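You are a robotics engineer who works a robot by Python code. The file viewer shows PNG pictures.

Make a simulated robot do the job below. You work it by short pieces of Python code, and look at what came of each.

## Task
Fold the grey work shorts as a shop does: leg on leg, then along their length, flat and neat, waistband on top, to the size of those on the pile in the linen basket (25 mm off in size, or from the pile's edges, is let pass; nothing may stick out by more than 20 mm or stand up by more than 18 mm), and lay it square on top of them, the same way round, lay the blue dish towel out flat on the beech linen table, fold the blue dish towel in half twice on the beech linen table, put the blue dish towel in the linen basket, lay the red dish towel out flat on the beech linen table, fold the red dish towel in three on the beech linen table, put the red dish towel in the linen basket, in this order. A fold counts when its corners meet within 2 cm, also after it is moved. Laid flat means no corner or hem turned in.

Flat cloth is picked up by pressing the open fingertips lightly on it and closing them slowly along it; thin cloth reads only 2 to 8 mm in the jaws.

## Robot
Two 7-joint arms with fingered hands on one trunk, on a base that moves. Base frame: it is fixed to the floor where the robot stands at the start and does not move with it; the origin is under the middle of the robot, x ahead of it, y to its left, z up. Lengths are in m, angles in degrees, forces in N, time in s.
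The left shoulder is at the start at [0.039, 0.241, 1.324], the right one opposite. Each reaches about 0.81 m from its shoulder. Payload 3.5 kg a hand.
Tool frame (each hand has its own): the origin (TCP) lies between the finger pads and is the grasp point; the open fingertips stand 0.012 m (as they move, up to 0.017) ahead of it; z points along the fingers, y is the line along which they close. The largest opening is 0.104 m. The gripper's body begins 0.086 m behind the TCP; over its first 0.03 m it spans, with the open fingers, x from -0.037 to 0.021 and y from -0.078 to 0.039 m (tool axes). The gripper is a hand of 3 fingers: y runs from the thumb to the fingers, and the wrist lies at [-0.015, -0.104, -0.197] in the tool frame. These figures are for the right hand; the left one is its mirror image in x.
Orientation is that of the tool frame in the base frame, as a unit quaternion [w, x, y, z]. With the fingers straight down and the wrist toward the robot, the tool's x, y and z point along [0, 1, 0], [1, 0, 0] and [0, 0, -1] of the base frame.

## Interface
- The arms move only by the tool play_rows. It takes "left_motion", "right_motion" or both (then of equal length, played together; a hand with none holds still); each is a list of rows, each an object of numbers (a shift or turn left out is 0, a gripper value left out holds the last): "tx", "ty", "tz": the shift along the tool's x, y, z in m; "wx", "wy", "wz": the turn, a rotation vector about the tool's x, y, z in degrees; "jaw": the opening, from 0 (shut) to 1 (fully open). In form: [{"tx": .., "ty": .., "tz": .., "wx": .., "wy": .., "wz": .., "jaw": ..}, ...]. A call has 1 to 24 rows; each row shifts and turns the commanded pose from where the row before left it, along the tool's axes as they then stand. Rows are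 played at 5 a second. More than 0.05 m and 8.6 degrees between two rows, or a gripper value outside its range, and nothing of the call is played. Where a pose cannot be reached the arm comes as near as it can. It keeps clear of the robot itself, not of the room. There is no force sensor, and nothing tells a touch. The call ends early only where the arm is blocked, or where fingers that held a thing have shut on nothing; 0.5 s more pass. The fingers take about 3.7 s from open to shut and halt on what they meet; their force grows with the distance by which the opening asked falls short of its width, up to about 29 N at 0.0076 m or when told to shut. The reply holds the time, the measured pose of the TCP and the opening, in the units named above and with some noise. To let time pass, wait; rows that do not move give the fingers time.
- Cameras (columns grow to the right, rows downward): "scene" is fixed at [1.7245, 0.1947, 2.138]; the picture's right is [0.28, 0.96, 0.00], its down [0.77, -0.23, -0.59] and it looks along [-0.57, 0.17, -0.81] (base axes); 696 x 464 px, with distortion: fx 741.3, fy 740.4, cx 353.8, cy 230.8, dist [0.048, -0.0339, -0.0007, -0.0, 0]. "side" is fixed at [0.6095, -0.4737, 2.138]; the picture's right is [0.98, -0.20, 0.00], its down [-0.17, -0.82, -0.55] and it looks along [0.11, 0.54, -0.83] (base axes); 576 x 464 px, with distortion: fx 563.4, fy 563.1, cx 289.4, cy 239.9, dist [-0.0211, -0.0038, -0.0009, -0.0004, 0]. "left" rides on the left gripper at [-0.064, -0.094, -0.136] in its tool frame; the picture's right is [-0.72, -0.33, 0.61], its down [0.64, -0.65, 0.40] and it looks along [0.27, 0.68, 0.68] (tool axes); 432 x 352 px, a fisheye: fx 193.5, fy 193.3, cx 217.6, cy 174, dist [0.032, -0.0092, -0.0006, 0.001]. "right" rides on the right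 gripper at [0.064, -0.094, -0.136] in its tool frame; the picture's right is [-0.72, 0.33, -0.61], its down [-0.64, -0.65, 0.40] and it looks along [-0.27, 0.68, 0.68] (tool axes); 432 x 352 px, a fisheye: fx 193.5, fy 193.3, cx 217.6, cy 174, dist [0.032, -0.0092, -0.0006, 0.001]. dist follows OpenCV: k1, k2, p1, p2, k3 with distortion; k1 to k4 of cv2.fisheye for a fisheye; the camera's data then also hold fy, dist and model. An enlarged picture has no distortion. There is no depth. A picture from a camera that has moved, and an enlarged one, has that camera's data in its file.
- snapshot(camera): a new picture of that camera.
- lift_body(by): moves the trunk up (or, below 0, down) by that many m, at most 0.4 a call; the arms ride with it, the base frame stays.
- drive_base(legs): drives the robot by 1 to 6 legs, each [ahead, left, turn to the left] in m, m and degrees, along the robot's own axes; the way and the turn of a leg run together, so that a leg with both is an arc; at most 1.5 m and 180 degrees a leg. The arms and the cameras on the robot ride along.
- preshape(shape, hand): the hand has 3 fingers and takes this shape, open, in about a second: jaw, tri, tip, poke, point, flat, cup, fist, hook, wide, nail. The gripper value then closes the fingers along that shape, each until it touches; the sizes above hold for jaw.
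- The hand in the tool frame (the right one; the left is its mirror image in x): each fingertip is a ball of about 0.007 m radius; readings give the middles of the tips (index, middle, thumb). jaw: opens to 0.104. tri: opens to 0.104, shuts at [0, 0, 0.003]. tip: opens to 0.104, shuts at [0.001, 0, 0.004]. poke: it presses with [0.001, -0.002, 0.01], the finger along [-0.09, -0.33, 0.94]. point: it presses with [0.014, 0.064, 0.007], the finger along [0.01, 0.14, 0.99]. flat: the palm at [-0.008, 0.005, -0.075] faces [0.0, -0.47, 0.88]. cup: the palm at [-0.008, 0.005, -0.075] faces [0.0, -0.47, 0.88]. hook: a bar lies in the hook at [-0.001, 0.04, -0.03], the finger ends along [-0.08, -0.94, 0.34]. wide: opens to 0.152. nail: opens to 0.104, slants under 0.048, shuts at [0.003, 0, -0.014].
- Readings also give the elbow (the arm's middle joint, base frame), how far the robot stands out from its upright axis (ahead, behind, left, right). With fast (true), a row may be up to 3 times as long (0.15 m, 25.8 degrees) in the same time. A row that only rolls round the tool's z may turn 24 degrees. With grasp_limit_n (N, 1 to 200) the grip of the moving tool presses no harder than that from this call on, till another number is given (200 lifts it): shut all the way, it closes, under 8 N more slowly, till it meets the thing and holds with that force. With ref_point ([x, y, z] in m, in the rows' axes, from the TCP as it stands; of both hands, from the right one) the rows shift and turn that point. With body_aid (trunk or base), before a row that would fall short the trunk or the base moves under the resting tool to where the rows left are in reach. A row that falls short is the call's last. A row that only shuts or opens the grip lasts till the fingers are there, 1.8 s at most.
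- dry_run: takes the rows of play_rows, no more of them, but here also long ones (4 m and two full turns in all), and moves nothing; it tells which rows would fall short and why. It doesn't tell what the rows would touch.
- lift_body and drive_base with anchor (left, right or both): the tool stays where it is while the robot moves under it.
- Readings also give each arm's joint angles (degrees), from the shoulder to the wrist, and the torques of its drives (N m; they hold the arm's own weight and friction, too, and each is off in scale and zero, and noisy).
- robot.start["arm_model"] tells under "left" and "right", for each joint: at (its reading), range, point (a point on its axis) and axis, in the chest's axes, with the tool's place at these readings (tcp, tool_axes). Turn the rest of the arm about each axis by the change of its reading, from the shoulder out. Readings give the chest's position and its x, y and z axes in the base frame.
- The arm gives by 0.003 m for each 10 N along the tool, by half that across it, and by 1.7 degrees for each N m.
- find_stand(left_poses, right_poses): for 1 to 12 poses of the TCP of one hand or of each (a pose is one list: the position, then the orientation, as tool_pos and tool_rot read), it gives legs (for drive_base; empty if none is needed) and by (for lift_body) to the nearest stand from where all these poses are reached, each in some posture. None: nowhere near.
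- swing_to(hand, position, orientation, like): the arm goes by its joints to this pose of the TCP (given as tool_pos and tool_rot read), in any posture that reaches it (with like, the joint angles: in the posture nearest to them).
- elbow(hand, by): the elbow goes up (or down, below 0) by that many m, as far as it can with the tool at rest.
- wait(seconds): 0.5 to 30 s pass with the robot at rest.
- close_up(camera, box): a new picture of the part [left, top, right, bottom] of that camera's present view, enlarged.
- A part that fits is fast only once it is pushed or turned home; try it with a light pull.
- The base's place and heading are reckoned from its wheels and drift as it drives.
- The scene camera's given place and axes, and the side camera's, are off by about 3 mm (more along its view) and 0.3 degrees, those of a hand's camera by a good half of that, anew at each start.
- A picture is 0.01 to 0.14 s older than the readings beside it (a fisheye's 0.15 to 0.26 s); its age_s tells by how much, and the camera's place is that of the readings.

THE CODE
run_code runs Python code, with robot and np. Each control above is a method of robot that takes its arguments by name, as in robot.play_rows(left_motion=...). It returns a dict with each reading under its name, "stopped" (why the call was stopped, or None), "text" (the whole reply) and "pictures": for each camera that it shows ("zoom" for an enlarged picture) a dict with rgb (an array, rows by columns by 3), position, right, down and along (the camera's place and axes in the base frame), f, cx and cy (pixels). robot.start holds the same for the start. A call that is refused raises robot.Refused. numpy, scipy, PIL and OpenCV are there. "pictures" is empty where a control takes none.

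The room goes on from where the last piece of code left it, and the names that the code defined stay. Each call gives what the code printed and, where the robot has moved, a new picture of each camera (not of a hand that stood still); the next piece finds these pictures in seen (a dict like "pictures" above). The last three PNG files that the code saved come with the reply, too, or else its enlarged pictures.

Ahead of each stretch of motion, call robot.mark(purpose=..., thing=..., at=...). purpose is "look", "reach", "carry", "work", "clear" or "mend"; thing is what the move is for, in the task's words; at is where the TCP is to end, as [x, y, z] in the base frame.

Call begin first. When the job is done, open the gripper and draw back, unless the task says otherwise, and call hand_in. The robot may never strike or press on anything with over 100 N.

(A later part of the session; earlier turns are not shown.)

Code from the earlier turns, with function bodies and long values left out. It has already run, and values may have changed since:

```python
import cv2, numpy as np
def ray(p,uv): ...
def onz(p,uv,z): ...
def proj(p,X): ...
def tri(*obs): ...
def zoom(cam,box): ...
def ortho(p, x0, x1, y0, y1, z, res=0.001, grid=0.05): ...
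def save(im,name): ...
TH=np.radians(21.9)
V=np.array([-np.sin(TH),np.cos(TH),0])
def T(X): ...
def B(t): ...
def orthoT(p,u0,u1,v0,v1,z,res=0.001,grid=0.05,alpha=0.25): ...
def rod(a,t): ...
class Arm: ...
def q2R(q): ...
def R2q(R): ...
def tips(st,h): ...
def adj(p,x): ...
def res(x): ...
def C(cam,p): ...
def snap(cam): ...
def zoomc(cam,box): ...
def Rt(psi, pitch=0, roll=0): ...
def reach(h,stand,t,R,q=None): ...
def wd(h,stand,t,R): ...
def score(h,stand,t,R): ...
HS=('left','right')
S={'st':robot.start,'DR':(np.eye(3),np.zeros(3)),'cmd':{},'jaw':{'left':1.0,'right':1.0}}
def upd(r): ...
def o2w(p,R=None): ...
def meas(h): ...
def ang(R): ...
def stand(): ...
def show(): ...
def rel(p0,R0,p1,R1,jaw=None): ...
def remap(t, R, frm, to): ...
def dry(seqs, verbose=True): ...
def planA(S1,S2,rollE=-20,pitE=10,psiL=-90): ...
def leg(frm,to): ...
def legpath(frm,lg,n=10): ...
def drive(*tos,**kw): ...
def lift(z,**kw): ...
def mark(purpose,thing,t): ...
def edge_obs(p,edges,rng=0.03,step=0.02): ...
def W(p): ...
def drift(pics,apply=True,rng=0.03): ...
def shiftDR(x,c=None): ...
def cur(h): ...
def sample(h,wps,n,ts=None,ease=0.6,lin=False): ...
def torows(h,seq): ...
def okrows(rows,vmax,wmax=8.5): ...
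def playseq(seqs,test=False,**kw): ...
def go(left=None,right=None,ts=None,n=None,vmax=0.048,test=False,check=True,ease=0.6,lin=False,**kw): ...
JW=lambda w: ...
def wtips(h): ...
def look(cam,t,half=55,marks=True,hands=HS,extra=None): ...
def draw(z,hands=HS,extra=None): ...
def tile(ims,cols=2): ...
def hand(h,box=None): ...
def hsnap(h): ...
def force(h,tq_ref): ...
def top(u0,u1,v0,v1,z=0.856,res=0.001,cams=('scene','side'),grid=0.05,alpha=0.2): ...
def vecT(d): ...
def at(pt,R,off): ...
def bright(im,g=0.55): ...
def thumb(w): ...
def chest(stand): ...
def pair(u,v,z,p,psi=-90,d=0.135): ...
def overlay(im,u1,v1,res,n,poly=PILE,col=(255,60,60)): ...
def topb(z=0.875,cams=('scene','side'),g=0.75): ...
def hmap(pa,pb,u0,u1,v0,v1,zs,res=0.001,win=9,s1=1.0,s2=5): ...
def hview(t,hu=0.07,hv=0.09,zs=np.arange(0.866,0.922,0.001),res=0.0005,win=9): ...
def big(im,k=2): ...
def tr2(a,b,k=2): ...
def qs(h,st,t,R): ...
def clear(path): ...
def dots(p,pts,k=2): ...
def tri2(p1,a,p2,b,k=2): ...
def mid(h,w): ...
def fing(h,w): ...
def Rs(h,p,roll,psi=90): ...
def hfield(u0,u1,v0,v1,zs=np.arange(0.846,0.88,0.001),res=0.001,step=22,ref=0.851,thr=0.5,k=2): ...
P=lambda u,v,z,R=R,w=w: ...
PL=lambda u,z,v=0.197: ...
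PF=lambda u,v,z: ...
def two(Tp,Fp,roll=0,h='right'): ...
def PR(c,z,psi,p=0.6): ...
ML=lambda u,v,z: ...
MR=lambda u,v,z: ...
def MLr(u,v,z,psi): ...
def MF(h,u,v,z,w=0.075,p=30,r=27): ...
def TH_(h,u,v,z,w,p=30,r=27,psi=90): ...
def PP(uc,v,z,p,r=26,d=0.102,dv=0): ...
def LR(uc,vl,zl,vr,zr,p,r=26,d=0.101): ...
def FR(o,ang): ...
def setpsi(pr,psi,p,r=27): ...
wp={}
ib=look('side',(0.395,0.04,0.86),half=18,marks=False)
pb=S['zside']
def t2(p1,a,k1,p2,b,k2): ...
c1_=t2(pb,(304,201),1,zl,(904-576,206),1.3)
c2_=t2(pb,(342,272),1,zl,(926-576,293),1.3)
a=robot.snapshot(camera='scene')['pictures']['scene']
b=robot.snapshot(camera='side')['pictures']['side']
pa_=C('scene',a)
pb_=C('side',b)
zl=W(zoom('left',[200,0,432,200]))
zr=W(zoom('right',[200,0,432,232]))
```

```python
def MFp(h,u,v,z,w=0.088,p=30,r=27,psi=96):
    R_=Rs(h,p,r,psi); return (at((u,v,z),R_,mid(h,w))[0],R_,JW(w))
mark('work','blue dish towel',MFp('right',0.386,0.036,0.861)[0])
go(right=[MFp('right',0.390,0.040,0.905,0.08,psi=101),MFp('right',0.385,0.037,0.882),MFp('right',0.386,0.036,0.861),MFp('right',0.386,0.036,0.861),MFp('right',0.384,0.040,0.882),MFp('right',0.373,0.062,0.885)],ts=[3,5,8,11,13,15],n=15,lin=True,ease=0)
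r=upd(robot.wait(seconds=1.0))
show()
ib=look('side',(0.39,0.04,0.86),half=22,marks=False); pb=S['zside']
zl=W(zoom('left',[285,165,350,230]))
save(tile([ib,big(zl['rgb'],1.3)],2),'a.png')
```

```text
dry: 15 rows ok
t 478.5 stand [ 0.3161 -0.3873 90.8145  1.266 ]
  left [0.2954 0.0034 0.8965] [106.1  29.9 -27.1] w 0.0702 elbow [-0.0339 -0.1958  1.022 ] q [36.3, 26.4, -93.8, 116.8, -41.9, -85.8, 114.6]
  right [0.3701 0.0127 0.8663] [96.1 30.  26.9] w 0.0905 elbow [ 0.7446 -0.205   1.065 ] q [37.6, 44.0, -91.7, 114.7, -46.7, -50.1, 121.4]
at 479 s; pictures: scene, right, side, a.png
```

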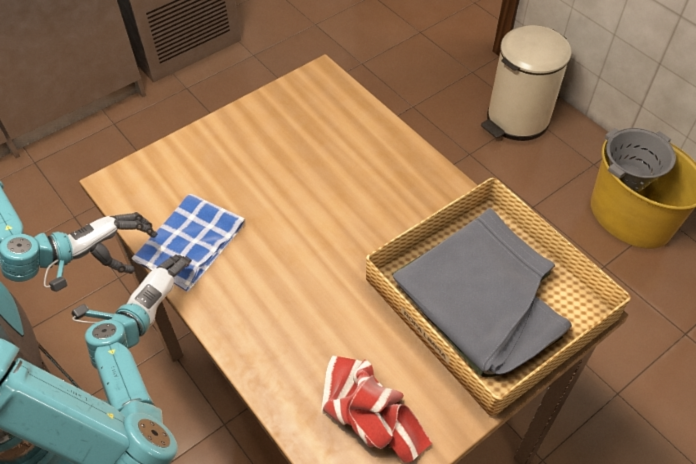

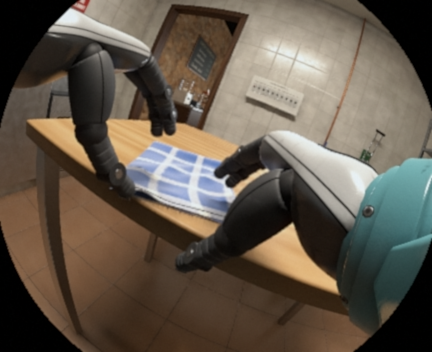

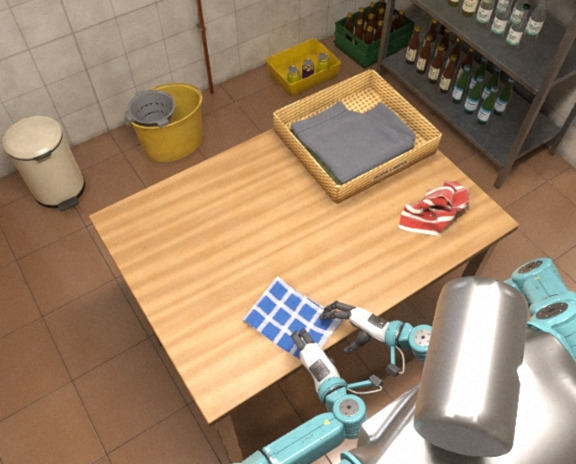

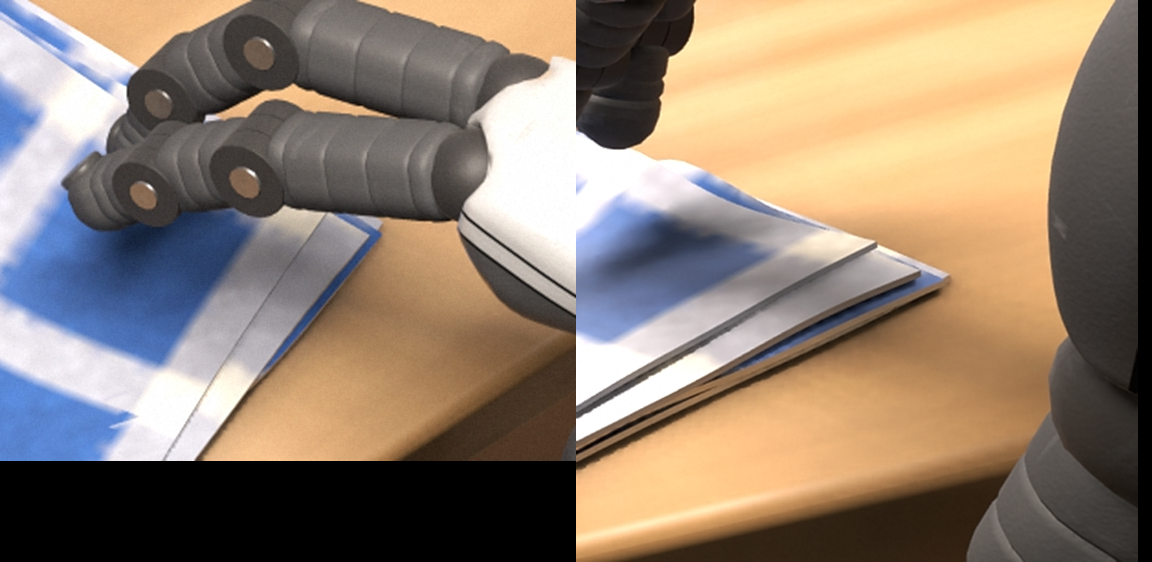

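```python
z_=0.8595
mark('reach','blue dish towel',MFp('right',0.394,0.014,z_)[0])
go(left=[MFp('left',0.281,0.035,0.885),MFp('left',0.279,0.035,z_),MFp('left',0.279,0.035,z_),MFp('left',0.289,0.028,z_,psi=93),MFp('left',0.297,0.019,z_,psi=90),MFp('left',0.297,0.019,z_,psi=90),MFp('left',0.297,0.022,0.877,psi=90)],
   right=[MFp('right',0.372,0.0636,0.878),MFp('right',0.372,0.0636,z_),MFp('right',0.372,0.0636,z_),MFp('right',0.385,0.040,z_,psi=93),MFp('right',0.394,0.014,z_,psi=90),MFp('right',0.394,0.014,z_,psi=90),MFp('right',0.394,0.018,0.877,psi=90)],ts=[3,6,7,11,15,16,18],n=18,lin=True,ease=0)
show()
ib=look('side',(0.345,0.0,0.857),half=40); zr=hand('right',[100,130,260,290]); zl=hand('left',[180,130,340,290])
save(tile([ib,big(zr,1.3),big(zl,1.3)],3),'a.png')
save(top(0.21,0.45,-0.05,0.22,res=0.0005,z=0.855,cams=('scene','side'),grid=0.02),'b.png')
```

```text
dry: 18 rows ok
t 482.6 stand [ 0.3161 -0.3873 90.8145  1.2657]
  left [ 0.3054 -0.0264  0.8589] [ 90.1  30.3 -27. ] w 0.0893 elbow [-0.0642 -0.1992  1.036 ] q [38.1, 32.7, -101.1, 114.2, -47.6, -68.5, 120.7]
  right [ 0.3861 -0.0308  0.8582] [90.  29.9 27.2] w 0.0897 elbow [ 0.7493 -0.2346  1.052 ] q [30.1, 45.0, -93.0, 119.0, -53.2, -60.6, 122.3]
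at 483 s; pictures: scene, right, left, side, a.png, b.png
```

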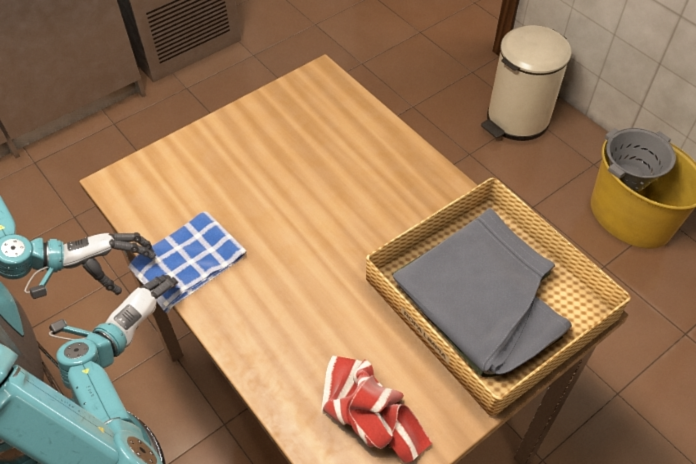

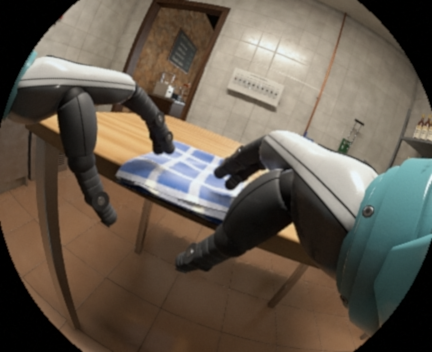

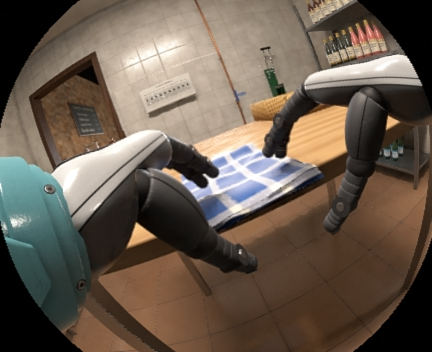

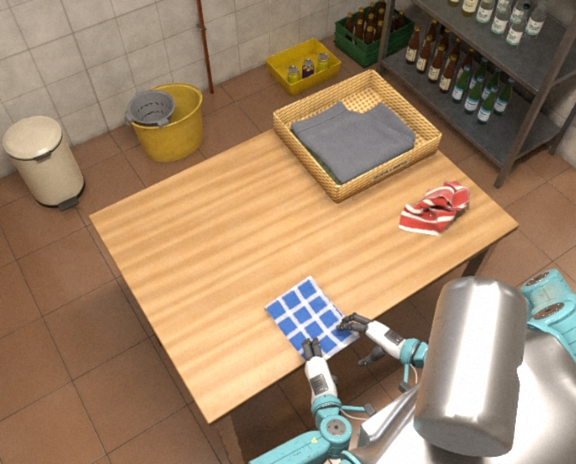

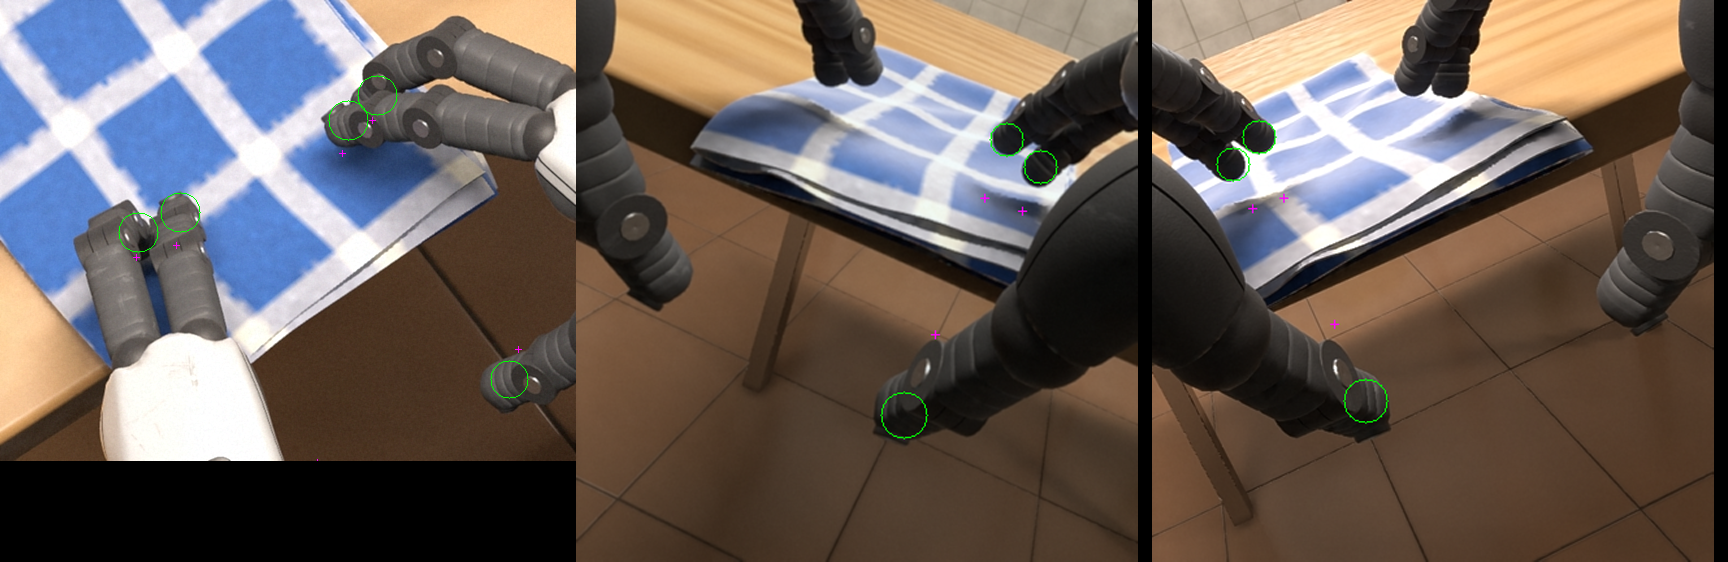

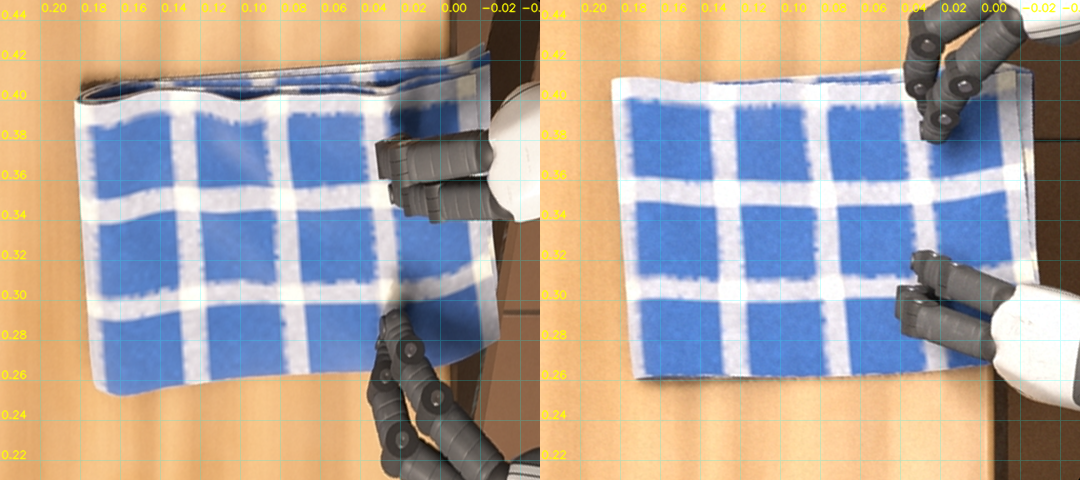

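```python
U={'left':0.294,'right':0.391}
mark('reach','blue dish towel',TH_('right',U['right'],0.0,0.868,0.0,38)[0])
wp={h:[TH_(h,U[h],-0.032,0.824,0.076,37),TH_(h,U[h],-0.016,0.825,0.066,40),TH_(h,U[h],-0.014,0.850,0.05,40),TH_(h,U[h],-0.011,0.862,0.036,39),TH_(h,U[h],-0.003,0.868,0.018,38)] for h in HS}
go(left=wp['left'],right=wp['right'],ts=[3,5,8.5,11,14],n=14,ease=0.2)
show()
ib=look('side',(0.345,0.0,0.87),half=36); zr=hand('right',[100,130,260,290]); zl=hand('left',[180,130,340,290])
save(tile([ib,big(zr,1.3),big(zl,1.3)],3),'a.png')
```

```text
Traceback (most recent call last):
  File "code215", line 2, in <module>
    mark('reach','blue dish towel',TH_('right',U['right'],0.0,0.868,0.0,38)[0])
                                   ~~~^^^^^^^^^^^^^^^^^^^^^^^^^^^^^^^^^^^^^
  File "code193", line 4, in TH_
    R_=Rs(h,p,r,psi); return (at((u,v,z),R_,thumb(w))[0],R_,JW(w))
                              ~~^^^^^^^^^^^^^^^^^^^^^
  File "code38", line 3, in at
    def at(pt,R,off): return (np.array(pt,float)-vecT(R@np.array(off,float)),R)
                                                 ~~~~^^^^^^^^^^^^^^^^^^^^^^^
  File "code38", line 2, in vecT
    def vecT(d): return np.array([d@U,d@V,d[2]])
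                                  ~^~
ValueError: matmul: Input operand 1 does not have enough dimensions (has 0, gufunc core with signature (n?,k),(k,m?)->(n?,m?) requires 1)
at 483 s; pictures: none, as the robot has not moved
```

```python
U=np.array([V[1],-V[0],0.0]); print(U,V,np.cos(TH),np.sin(TH)); show()
UC={'left':0.294,'right':0.391}
mark('reach','blue dish towel',TH_('right',UC['right'],0.0,0.868,0.0,38)[0])
wp={h:[TH_(h,UC[h],-0.032,0.824,0.076,37),TH_(h,UC[h],-0.016,0.825,0.066,40),TH_(h,UC[h],-0.014,0.850,0.05,40),TH_(h,UC[h],-0.011,0.862,0.036,39),TH_(h,UC[h],-0.003,0.868,0.018,38)] for h in HS}
assert abs(meas('right')[0][0]-0.386)<0.003
go(left=wp['left'],right=wp['right'],ts=[3,5,8.5,11,14],n=14,ease=0.2)
show()
ib=look('side',(0.345,0.0,0.87),half=36); zr=hand('right',[100,130,260,290]); zl=hand('left',[180,130,340,290])
save(tile([ib,big(zr,1.3),big(zl,1.3)],3),'a.png')
```

```text
[0.9278 0.373  0.    ] [-0.373   0.9278  0.    ] 0.92783625389892 0.3729877825758089
t 482.6 stand [ 0.3161 -0.3873 90.8145  1.2657]
  left [ 0.3054 -0.0264  0.8589] [ 90.1  30.3 -27. ] w 0.0893 elbow [-0.0642 -0.1992  1.036 ] q [38.1, 32.7, -101.1, 114.2, -47.6, -68.5, 120.7]
  right [ 0.3861 -0.0308  0.8582] [90.  29.9 27.2] w 0.0897 elbow [ 0.7493 -0.2346  1.052 ] q [30.1, 45.0, -93.0, 119.0, -53.2, -60.6, 122.3]
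dry: 14 rows ok
t 485.9 stand [ 0.3161 -0.3873 90.8145  1.2659]
  left [0.2932 0.0075 0.8805] [ 90.  38. -27.] w 0.0191 elbow [-0.0726 -0.1925  1.046 ] q [40.3, 34.4, -100.0, 112.2, -53.8, -66.5, 123.1]
  right [0.3923 0.0077 0.8798] [90.  38.1 27. ] w 0.0203 elbow [ 0.7487 -0.2261  1.056 ] q [32.3, 45.0, -91.3, 115.6, -59.9, -59.1, 125.6]
at 486 s; pictures: scene, right, left, side, a.png
```

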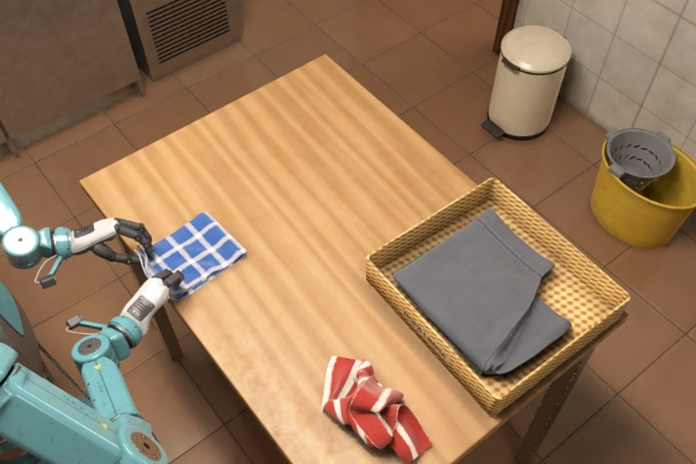

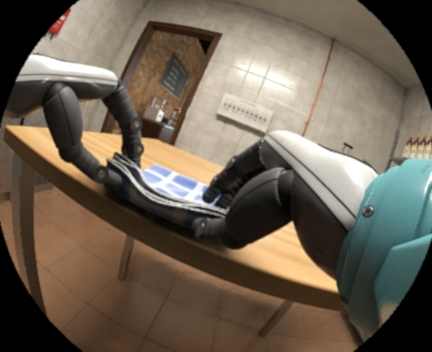

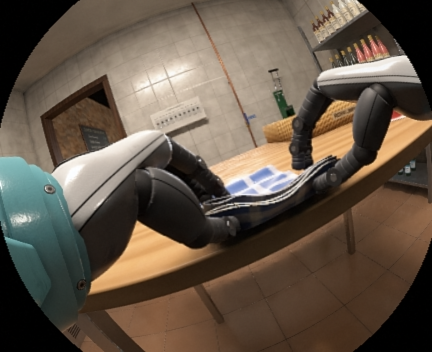

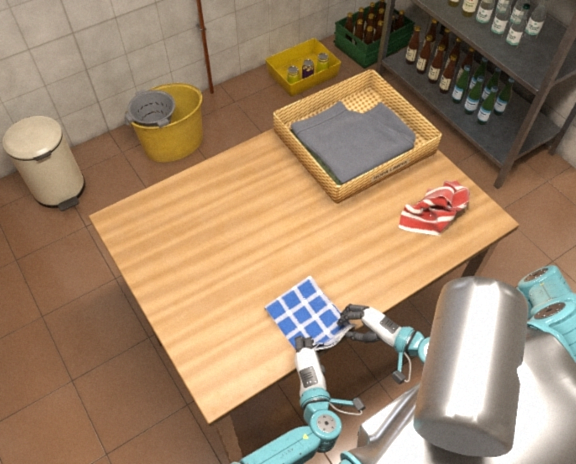

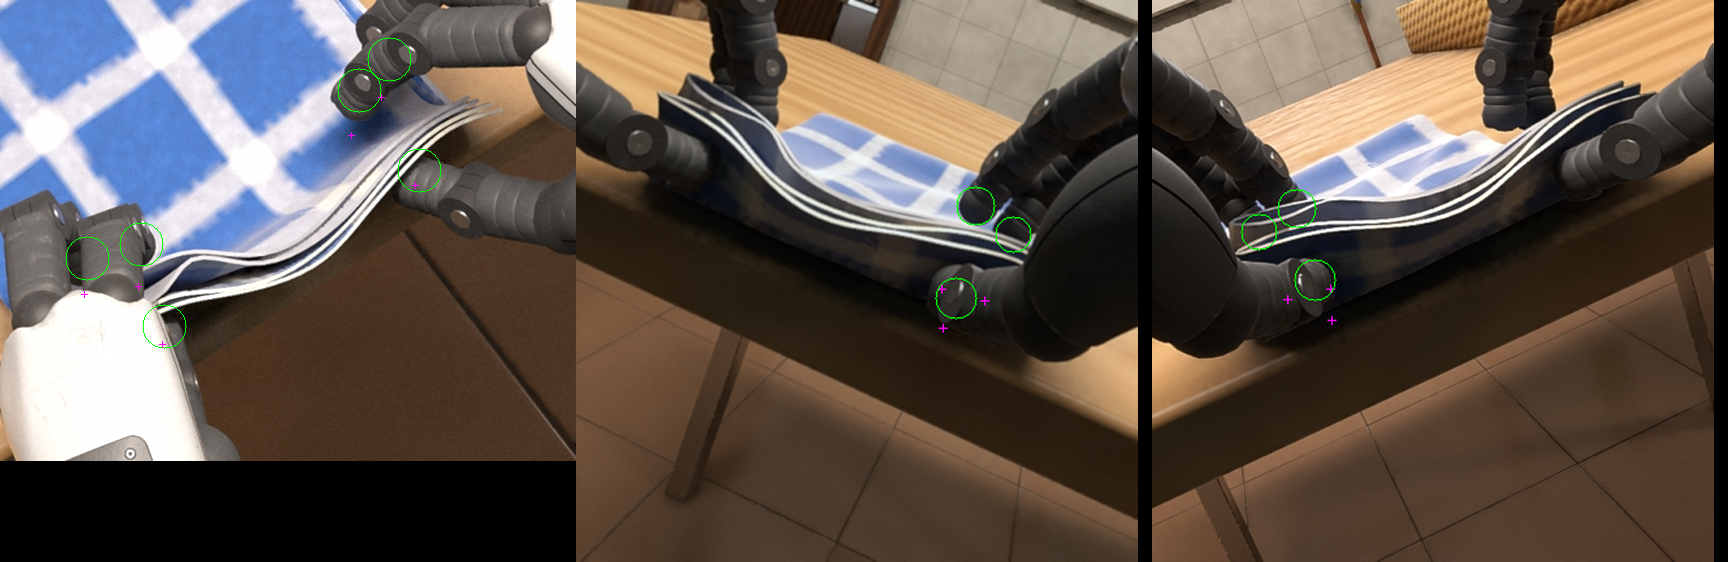

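```python
cl={h:(np.array([UC[h],0.009,0.876]),Rs(h,38,27),0.0) for h in HS}
go(left=[(cl['left'][0],cl['left'][1],JW(0.012))],right=[(cl['right'][0],cl['right'][1],JW(0.012))],n=2,grasp_limit_n=8)
go(left=[cl['left']],right=[cl['right']],n=1)
go(left=[cl['left']],right=[cl['right']],n=1)
print(S['st']['left_width'],S['st']['right_width'])
a1=PP(0.3425,0.05,0.935,34,27,0.098); a2=PP(0.335,0.14,1.04,27,26,0.099); a3=PP(0.32,0.15,1.16,20,26,0.099)
mark('carry','blue dish towel',a3[1][0])
go(left=[a1[0],a2[0],a3[0]],right=[a1[1],a2[1],a3[1]],ts=[4,10,16],n=16,ease=0.6)
show()
ia=look('scene',(0.32,0.15,1.07),half=75); ib=look('side',(0.32,0.15,1.07),half=65)
save(tile([ia,ib]),'a.png')
save(np.hstack([big(hsnap('left')['rgb']),big(hsnap('right')['rgb'])]),'b.png')
```

```text
dry: 2 rows ok
dry: 1 rows ok
dry: 1 rows ok
0.0066 0.0
dry: 16 rows ok
t 493.0 stand [ 0.3161 -0.3873 90.8145  1.266 ]
  left [0.2707 0.1487 1.1605] [ 90.   19.9 -26.2] w 0.0066 elbow [-0.0942 -0.0909  1.245 ] q [89.3, 39.0, -79.4, 118.5, 36.2, -64.3, 92.0]
  right [0.3688 0.1493 1.1589] [90.3 20.2 25.8] w 0.0 elbow [ 0.7315 -0.0893  1.232 ] q [85.5, 41.0, -75.3, 120.1, 35.5, -66.0, 89.6]
at 493 s; pictures: scene, right, left, side, a.png, b.png
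```

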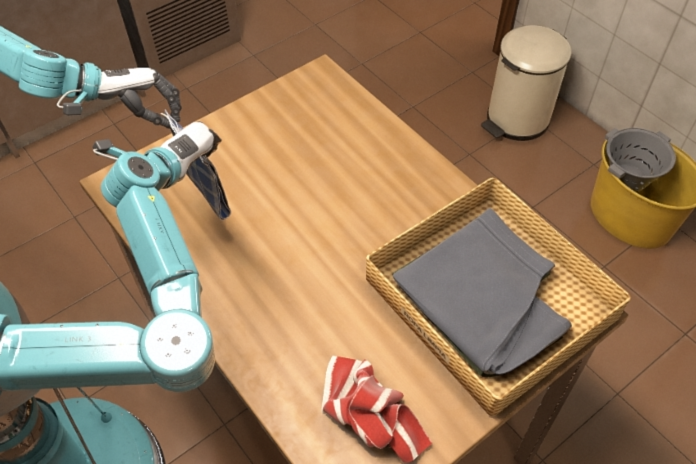

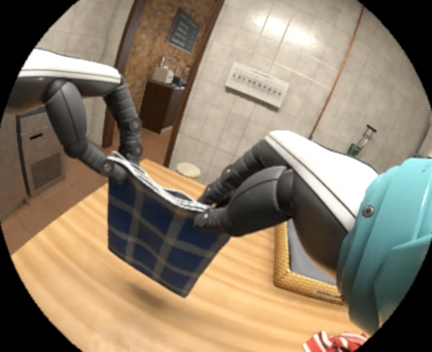

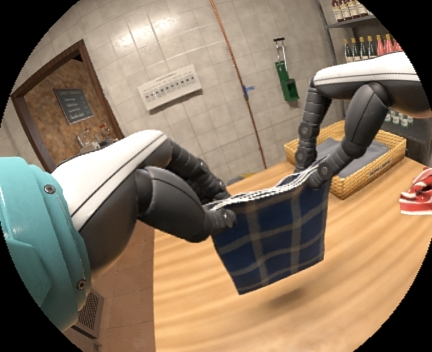

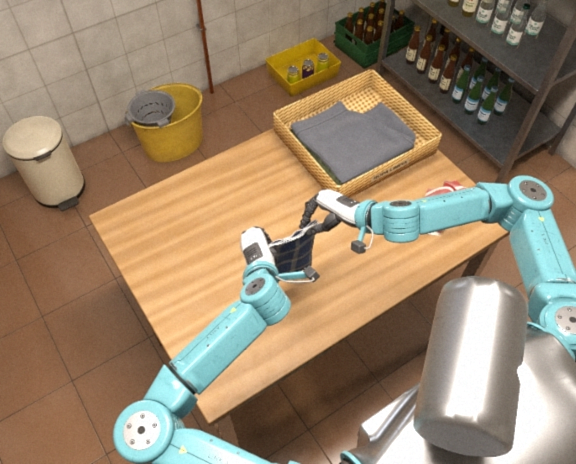

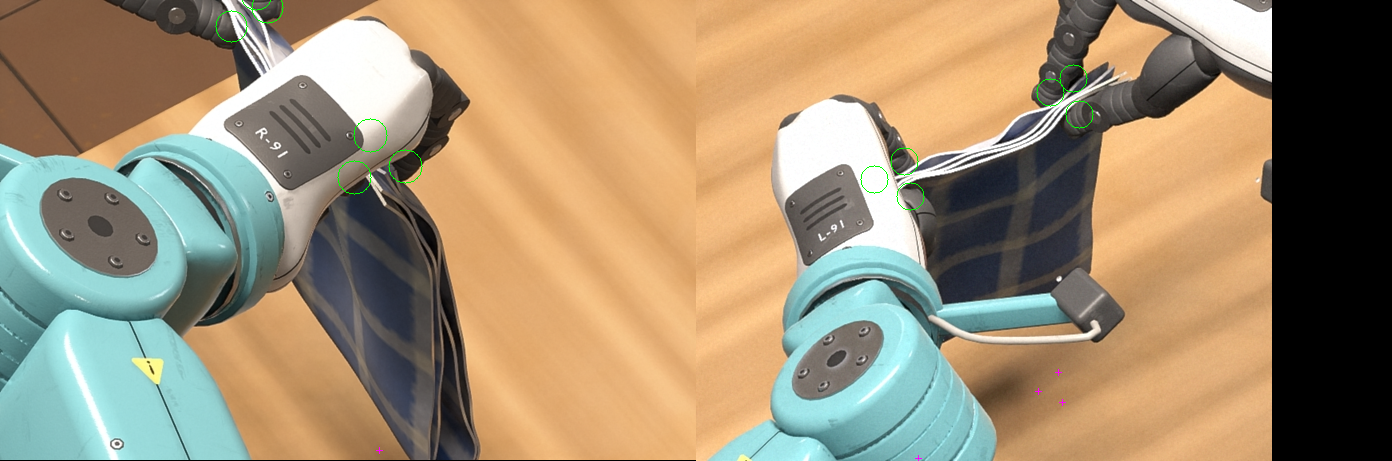

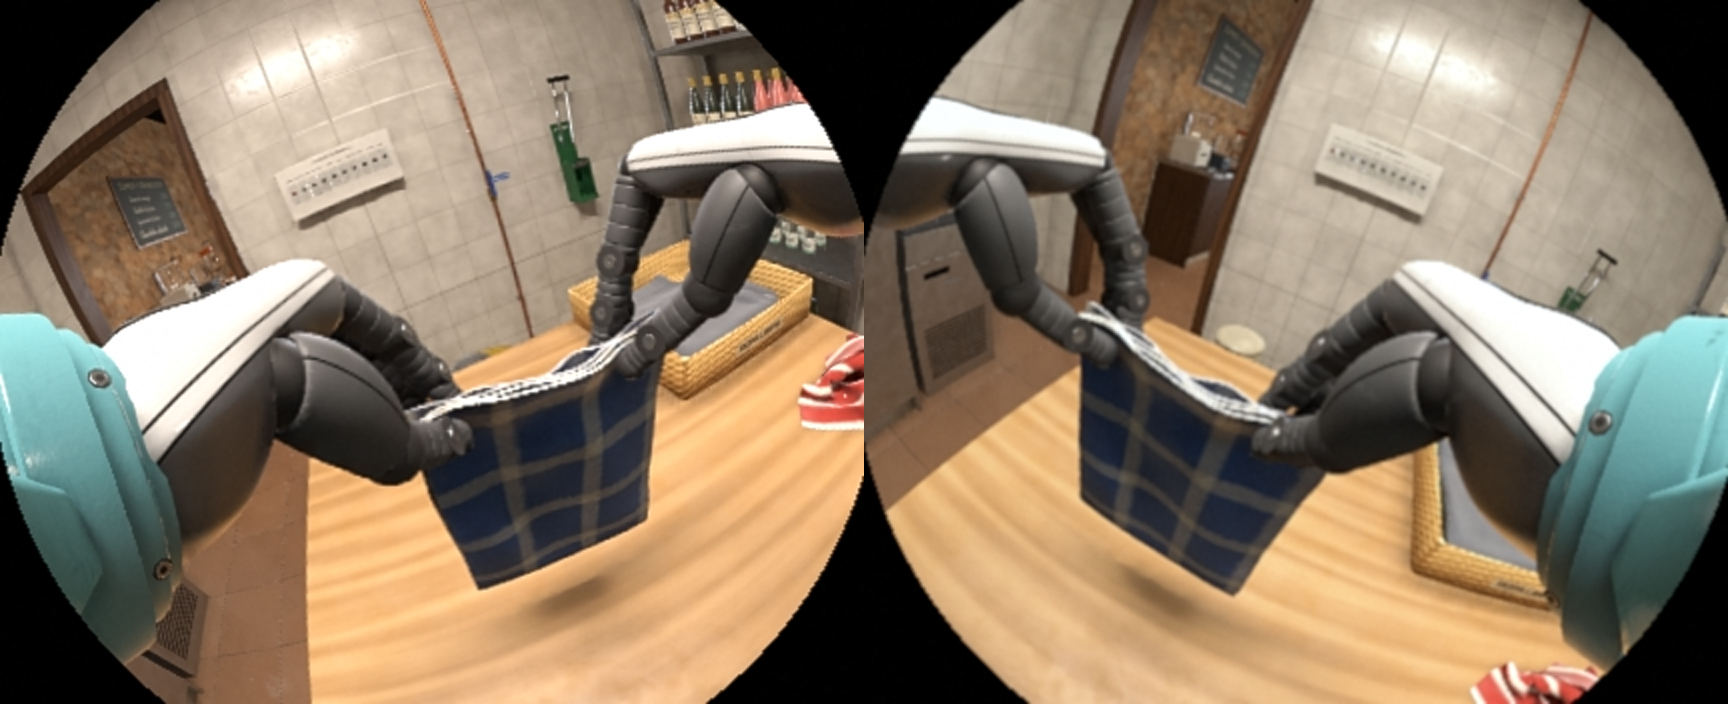

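```python
path=[(0.98,-0.37,100),(1.32,-0.06,145),(1.33,0.565,180)]
print(clear(path))
```

```text
[([-0.05, -0.66, 9.19], np.float64(0.367), np.float64(-0.37), np.float64(0.32)), ([0.08, -0.47, 45.0], np.float64(0.305), np.float64(-0.06), np.float64(0.98)), ([0.18, -0.61, 35.0], np.float64(0.329), np.float64(0.56), np.float64(1.32))]
at 493 s; pictures: none, as the robot has not moved
```

```python
mark('carry','blue dish towel',(0.795,0.565,1.16))
r=drive(*path)
print(r.get('stopped')); show()
drift([hsnap('left'),hsnap('right')],rng=0.05)
show()
c=(meas('left')[0]+meas('right')[0])/2
ia=look('scene',c,half=75); ib=look('side',c,half=55)
save(tile([ia,ib]),'a.png')
```

```text
None
t 502.8 stand [   1.3597    0.5388 -182.2855    1.266 ]
  left [0.8189 0.52   1.1603] [176.9  20.  -26.1] w 0.0066 elbow [1.0386 0.1429 1.2449] q [89.2, 38.9, -79.4, 118.5, 36.1, -64.3, 92.0]
  right [0.8236 0.6176 1.1589] [177.2  20.3  25.9] w 0.0 elbow [1.0813 0.9667 1.232 ] q [85.5, 41.0, -75.3, 120.1, 35.4, -66.0, 89.7]
drift [-0.029 -0.002] 2.07151491882888 n 67 inl [(0.0, 28), (0.9955, 0), (-0.003, 27), (0.6935, 9)]
t 502.8 stand [   1.3307    0.5368 -180.214     1.266 ]
  left [0.7909 0.4985 1.1603] [179.   20.  -26.1] w 0.0066 elbow [1.0241 0.1296 1.2449] q [89.2, 38.9, -79.4, 118.5, 36.1, -64.3, 92.0]
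  right [0.7921 0.5962 1.1589] [179.2  20.3  25.9] w 0.0 elbow [1.037  0.9543 1.232 ] q [85.5, 41.0, -75.3, 120.1, 35.4, -66.0, 89.7]
at 503 s; pictures: scene, right, left, side, a.png
```

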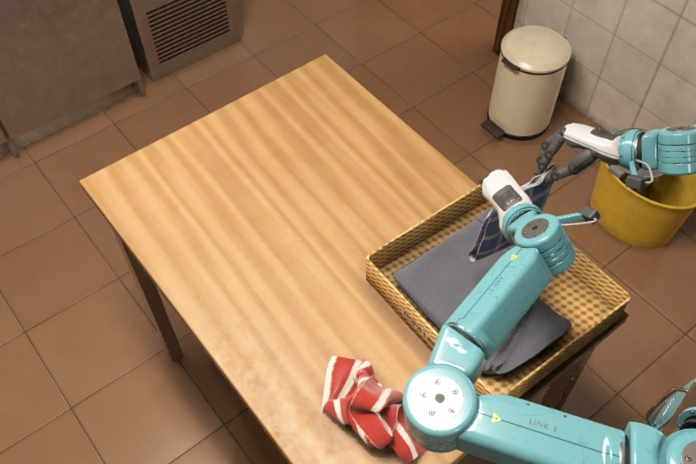

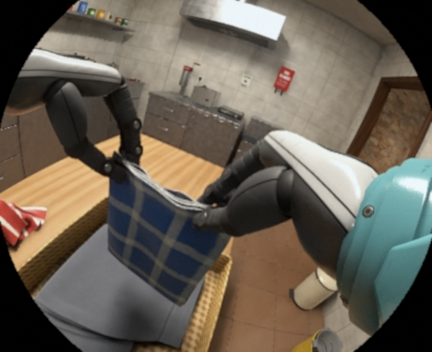

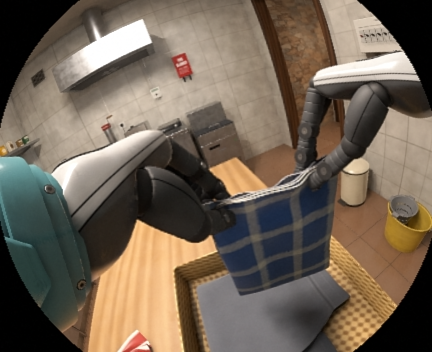

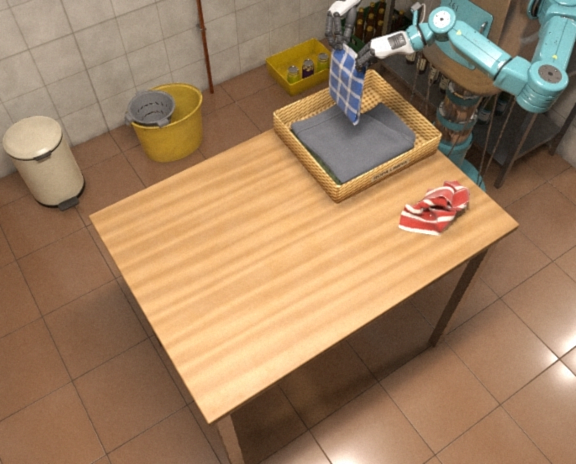

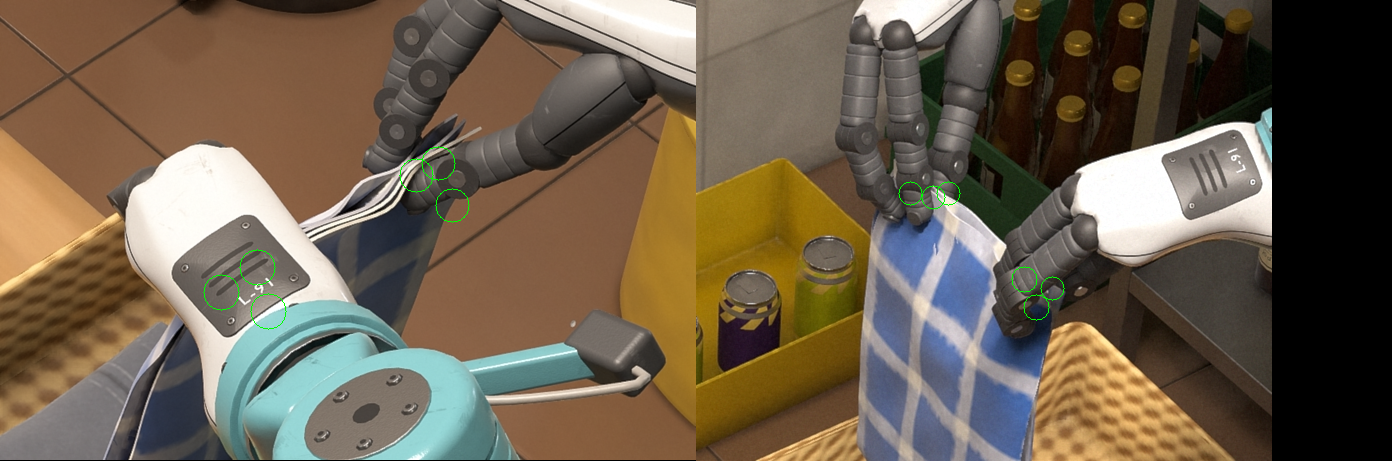

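```python
p,e=tri((S['zscene'],(383,156)),(S['zside'],(893-696,204))); tip=T(wtips('right'))[0]
print(T(p),e,tip,T(p)-tip)
d=T(p)-tip; shiftDR(np.array([d[0],d[1],0])); show()
drift([hsnap('left'),hsnap('right')],rng=0.015,apply=False)
c=meas('right')[0]
ia=look('scene',c,half=40); ib=look('side',c,half=30)
save(tile([ia,ib]),'a.png')
save(top(0.58,1.02,0.30,0.72,z=0.888,res=0.0007,cams=('side','left','right')),'b.png')
```

```text
[0.7684 0.5938 1.1544] [0.0041, 0.0041] [0.7872 0.5874 1.1593] [-0.0188  0.0063 -0.0049]
t 502.8 stand [   1.312     0.5431 -180.214     1.266 ]
  left [0.7721 0.5049 1.1603] [179.   20.  -26.1] w 0.0066 elbow [1.0054 0.1359 1.2449] q [89.2, 38.9, -79.4, 118.5, 36.1, -64.3, 92.0]
  right [0.7734 0.6025 1.1589] [179.2  20.3  25.9] w 0.0 elbow [1.0183 0.9607 1.232 ] q [85.5, 41.0, -75.3, 120.1, 35.4, -66.0, 89.7]
drift [ 0.     -0.0056] 0.12289839613964944 n 12 inl [(0.0, 0), (0.9955, 0), (-0.003, 2), (0.6935, 10)]
at 503 s; pictures: a.png, b.png
```

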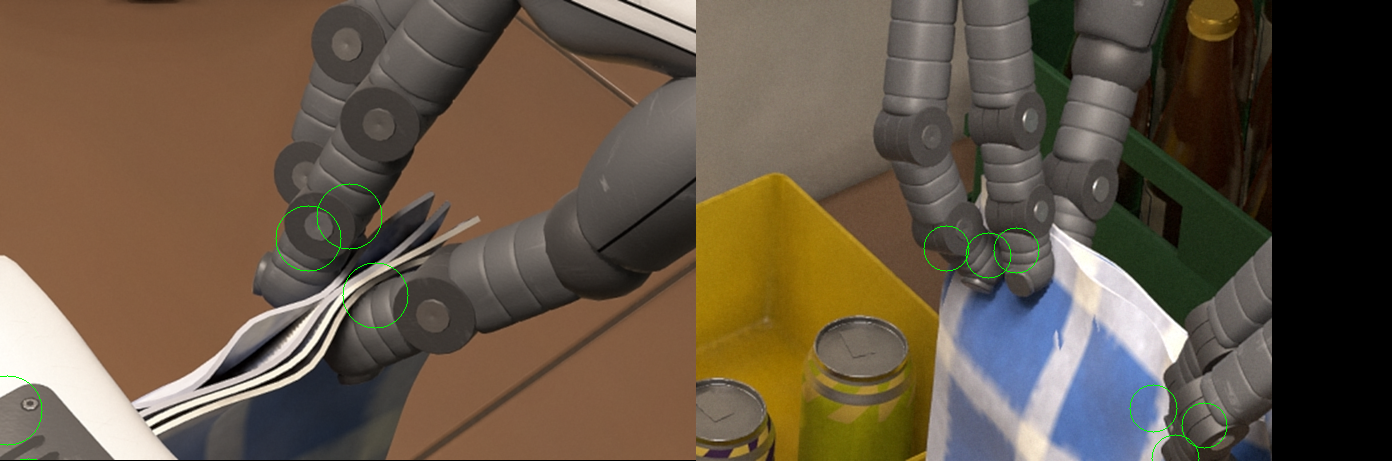

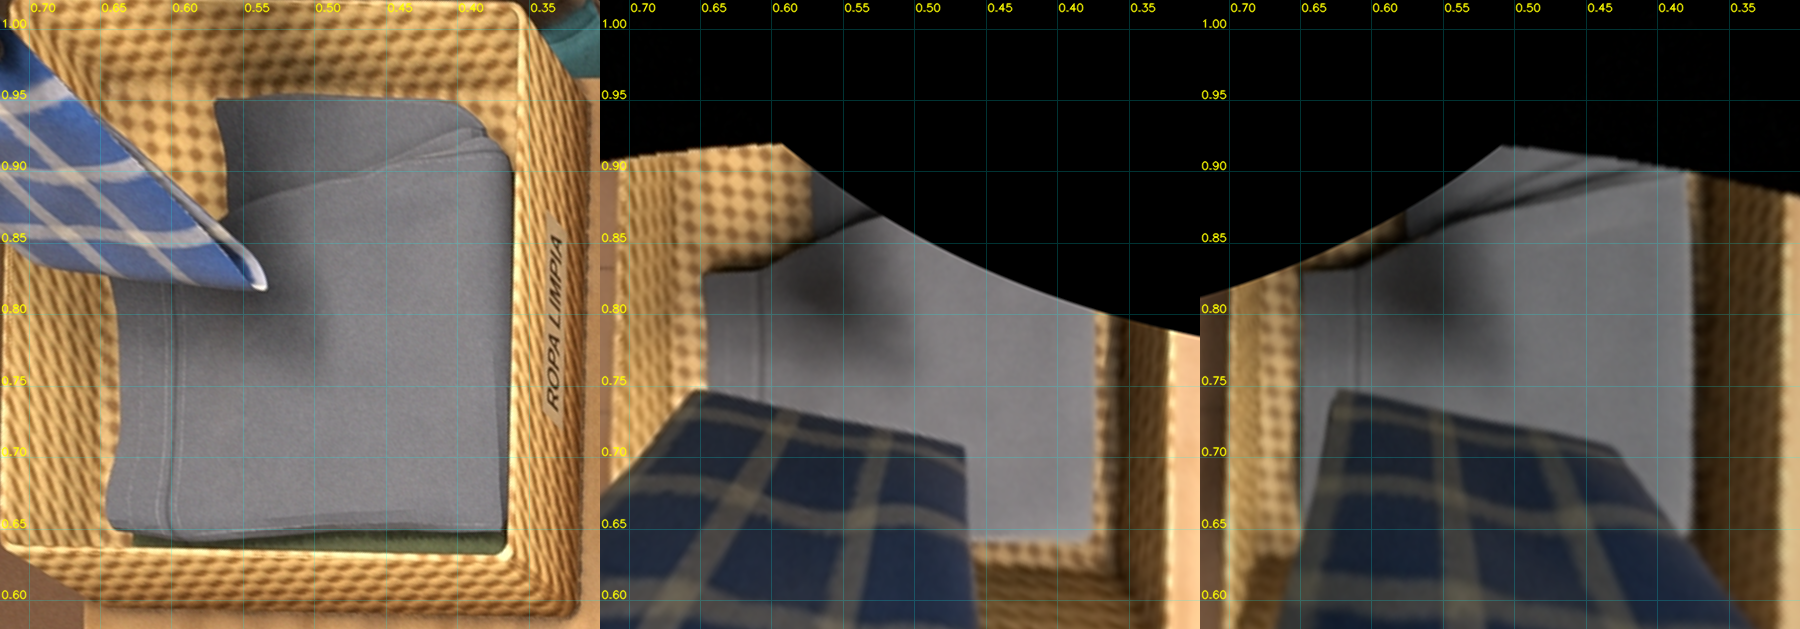

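```python
shiftDR(np.array([0.003,-0.005,0])); show()
zl=W(zoom('left',[200,210,360,320])); zr=W(zoom('right',[80,210,230,320]))
save(tile([big(zl['rgb'],1.5),big(zr['rgb'],1.5)]),'a.png')
ib=look('side',(0.775,0.55,0.99),half=35,marks=False); ia=look('scene',(0.775,0.55,0.99),half=50,marks=False)
save(tile([ia,ib]),'b.png')
```

```text
t 502.8 stand [   1.315     0.5381 -180.214     1.266 ]
  left [0.7751 0.4999 1.1603] [179.   20.  -26.1] w 0.0066 elbow [1.0084 0.1309 1.2449] q [89.2, 38.9, -79.4, 118.5, 36.1, -64.3, 92.0]
  right [0.7764 0.5975 1.1589] [179.2  20.3  25.9] w 0.0 elbow [1.0213 0.9557 1.232 ] q [85.5, 41.0, -75.3, 120.1, 35.4, -66.0, 89.7]
at 503 s; pictures: a.png, b.png
```

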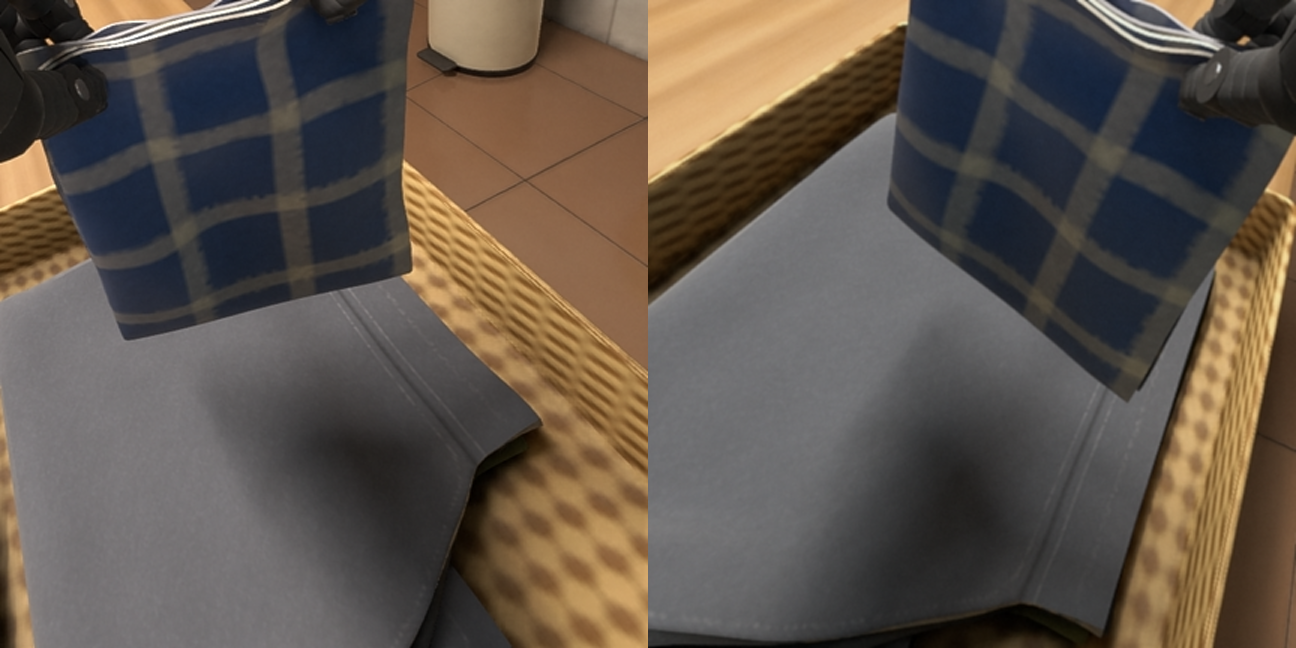

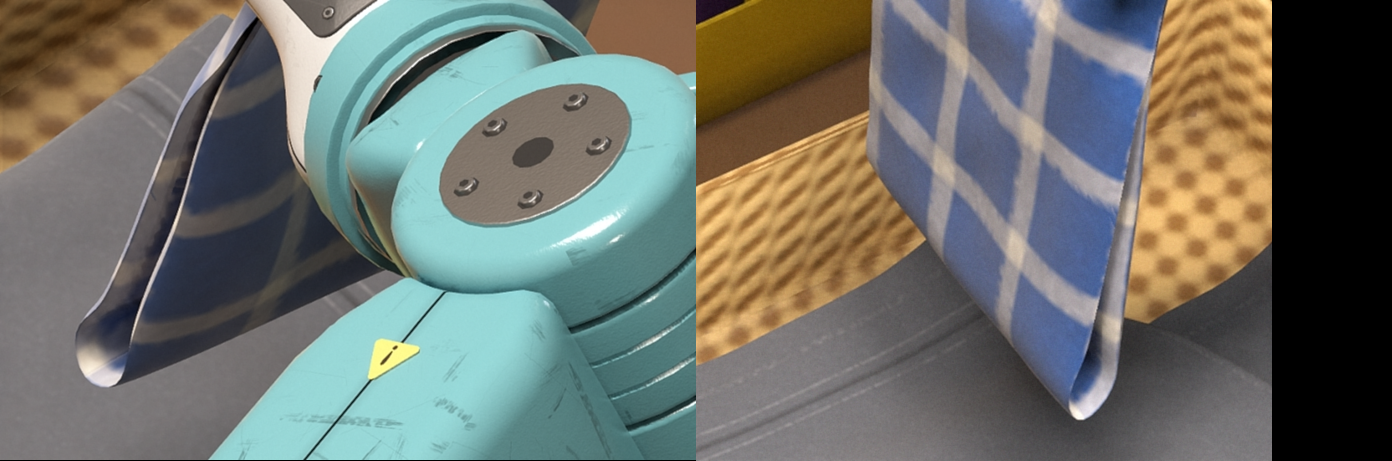

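```python
print(stand(), meas('left'), meas('right'))
```

```text
[   1.315     0.5381 -180.214     1.266 ] (array([0.7751, 0.4999, 1.1603]), array([[ 0.1801, -0.8778, -0.4439],
       [-0.8928, -0.3353,  0.3007],
       [-0.4128,  0.3422, -0.8441]])) (array([0.7764, 0.5975, 1.1589]), array([[ 0.4654, -0.875 , -0.1335],
       [-0.7846, -0.3381, -0.5197],
       [ 0.4096,  0.3466, -0.8439]]))
at 503 s; pictures: none, as the robot has not moved
```

```python
a=look('scene',(0.78,0.53,1.0),130); b=look('side',(0.78,0.53,1.0),130)
save(np.hstack([a[:min(len(a),len(b))],b[:min(len(a),len(b))]]),'a.png')
```

```text
at 503 s; pictures: a.png
```

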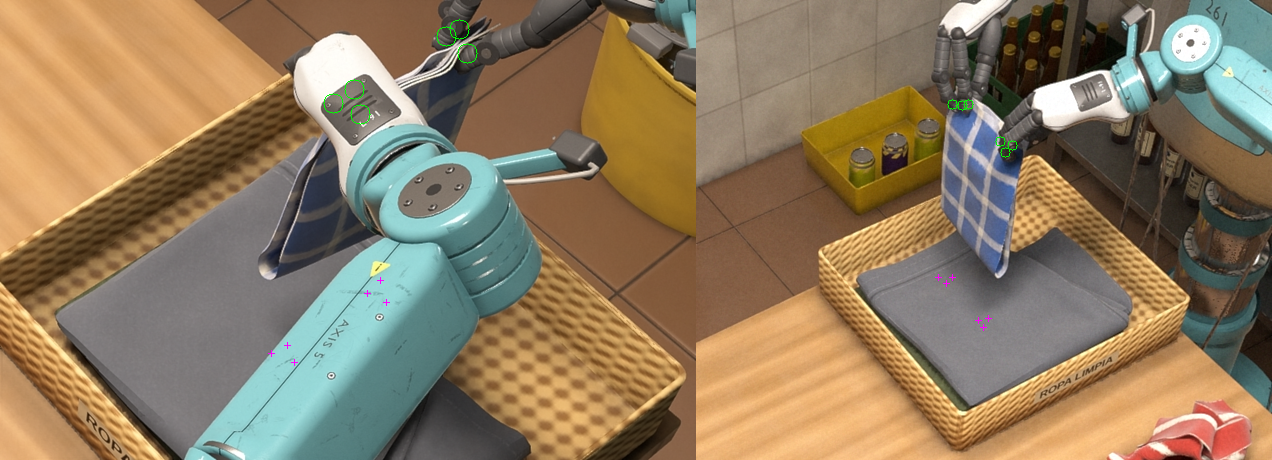

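```python
a=look('scene',(0.76,0.53,1.0),70); b=look('side',(0.76,0.55,1.0),60)
print(a.shape,b.shape)
l=W(hsnap('left')); r=W(hsnap('right'))
save(np.hstack([a[:464],b[:464]]),'a.png')
save(np.hstack([cv2.resize(l['rgb'],None,fx=2,fy=2,interpolation=cv2.INTER_CUBIC),cv2.resize(r['rgb'],None,fx=2,fy=2,interpolation=cv2.INTER_CUBIC)]),'b.png')
S['l0']=l;S['r0']=r
```

```text
(460, 696, 3) (461, 576, 3)
Traceback (most recent call last):
  File "code224", line 4, in <module>
    save(np.hstack([a[:464],b[:464]]),'a.png')
         ~~~~~~~~~^^^^^^^^^^^^^^^^^^^
ValueError: all the input array dimensions except for the concatenation axis must match exactly, but along dimension 0, the array at index 0 has size 460 and the array at index 1 has size 461
at 503 s; pictures: 1153_zoom.png, 1154_zoom.png
```

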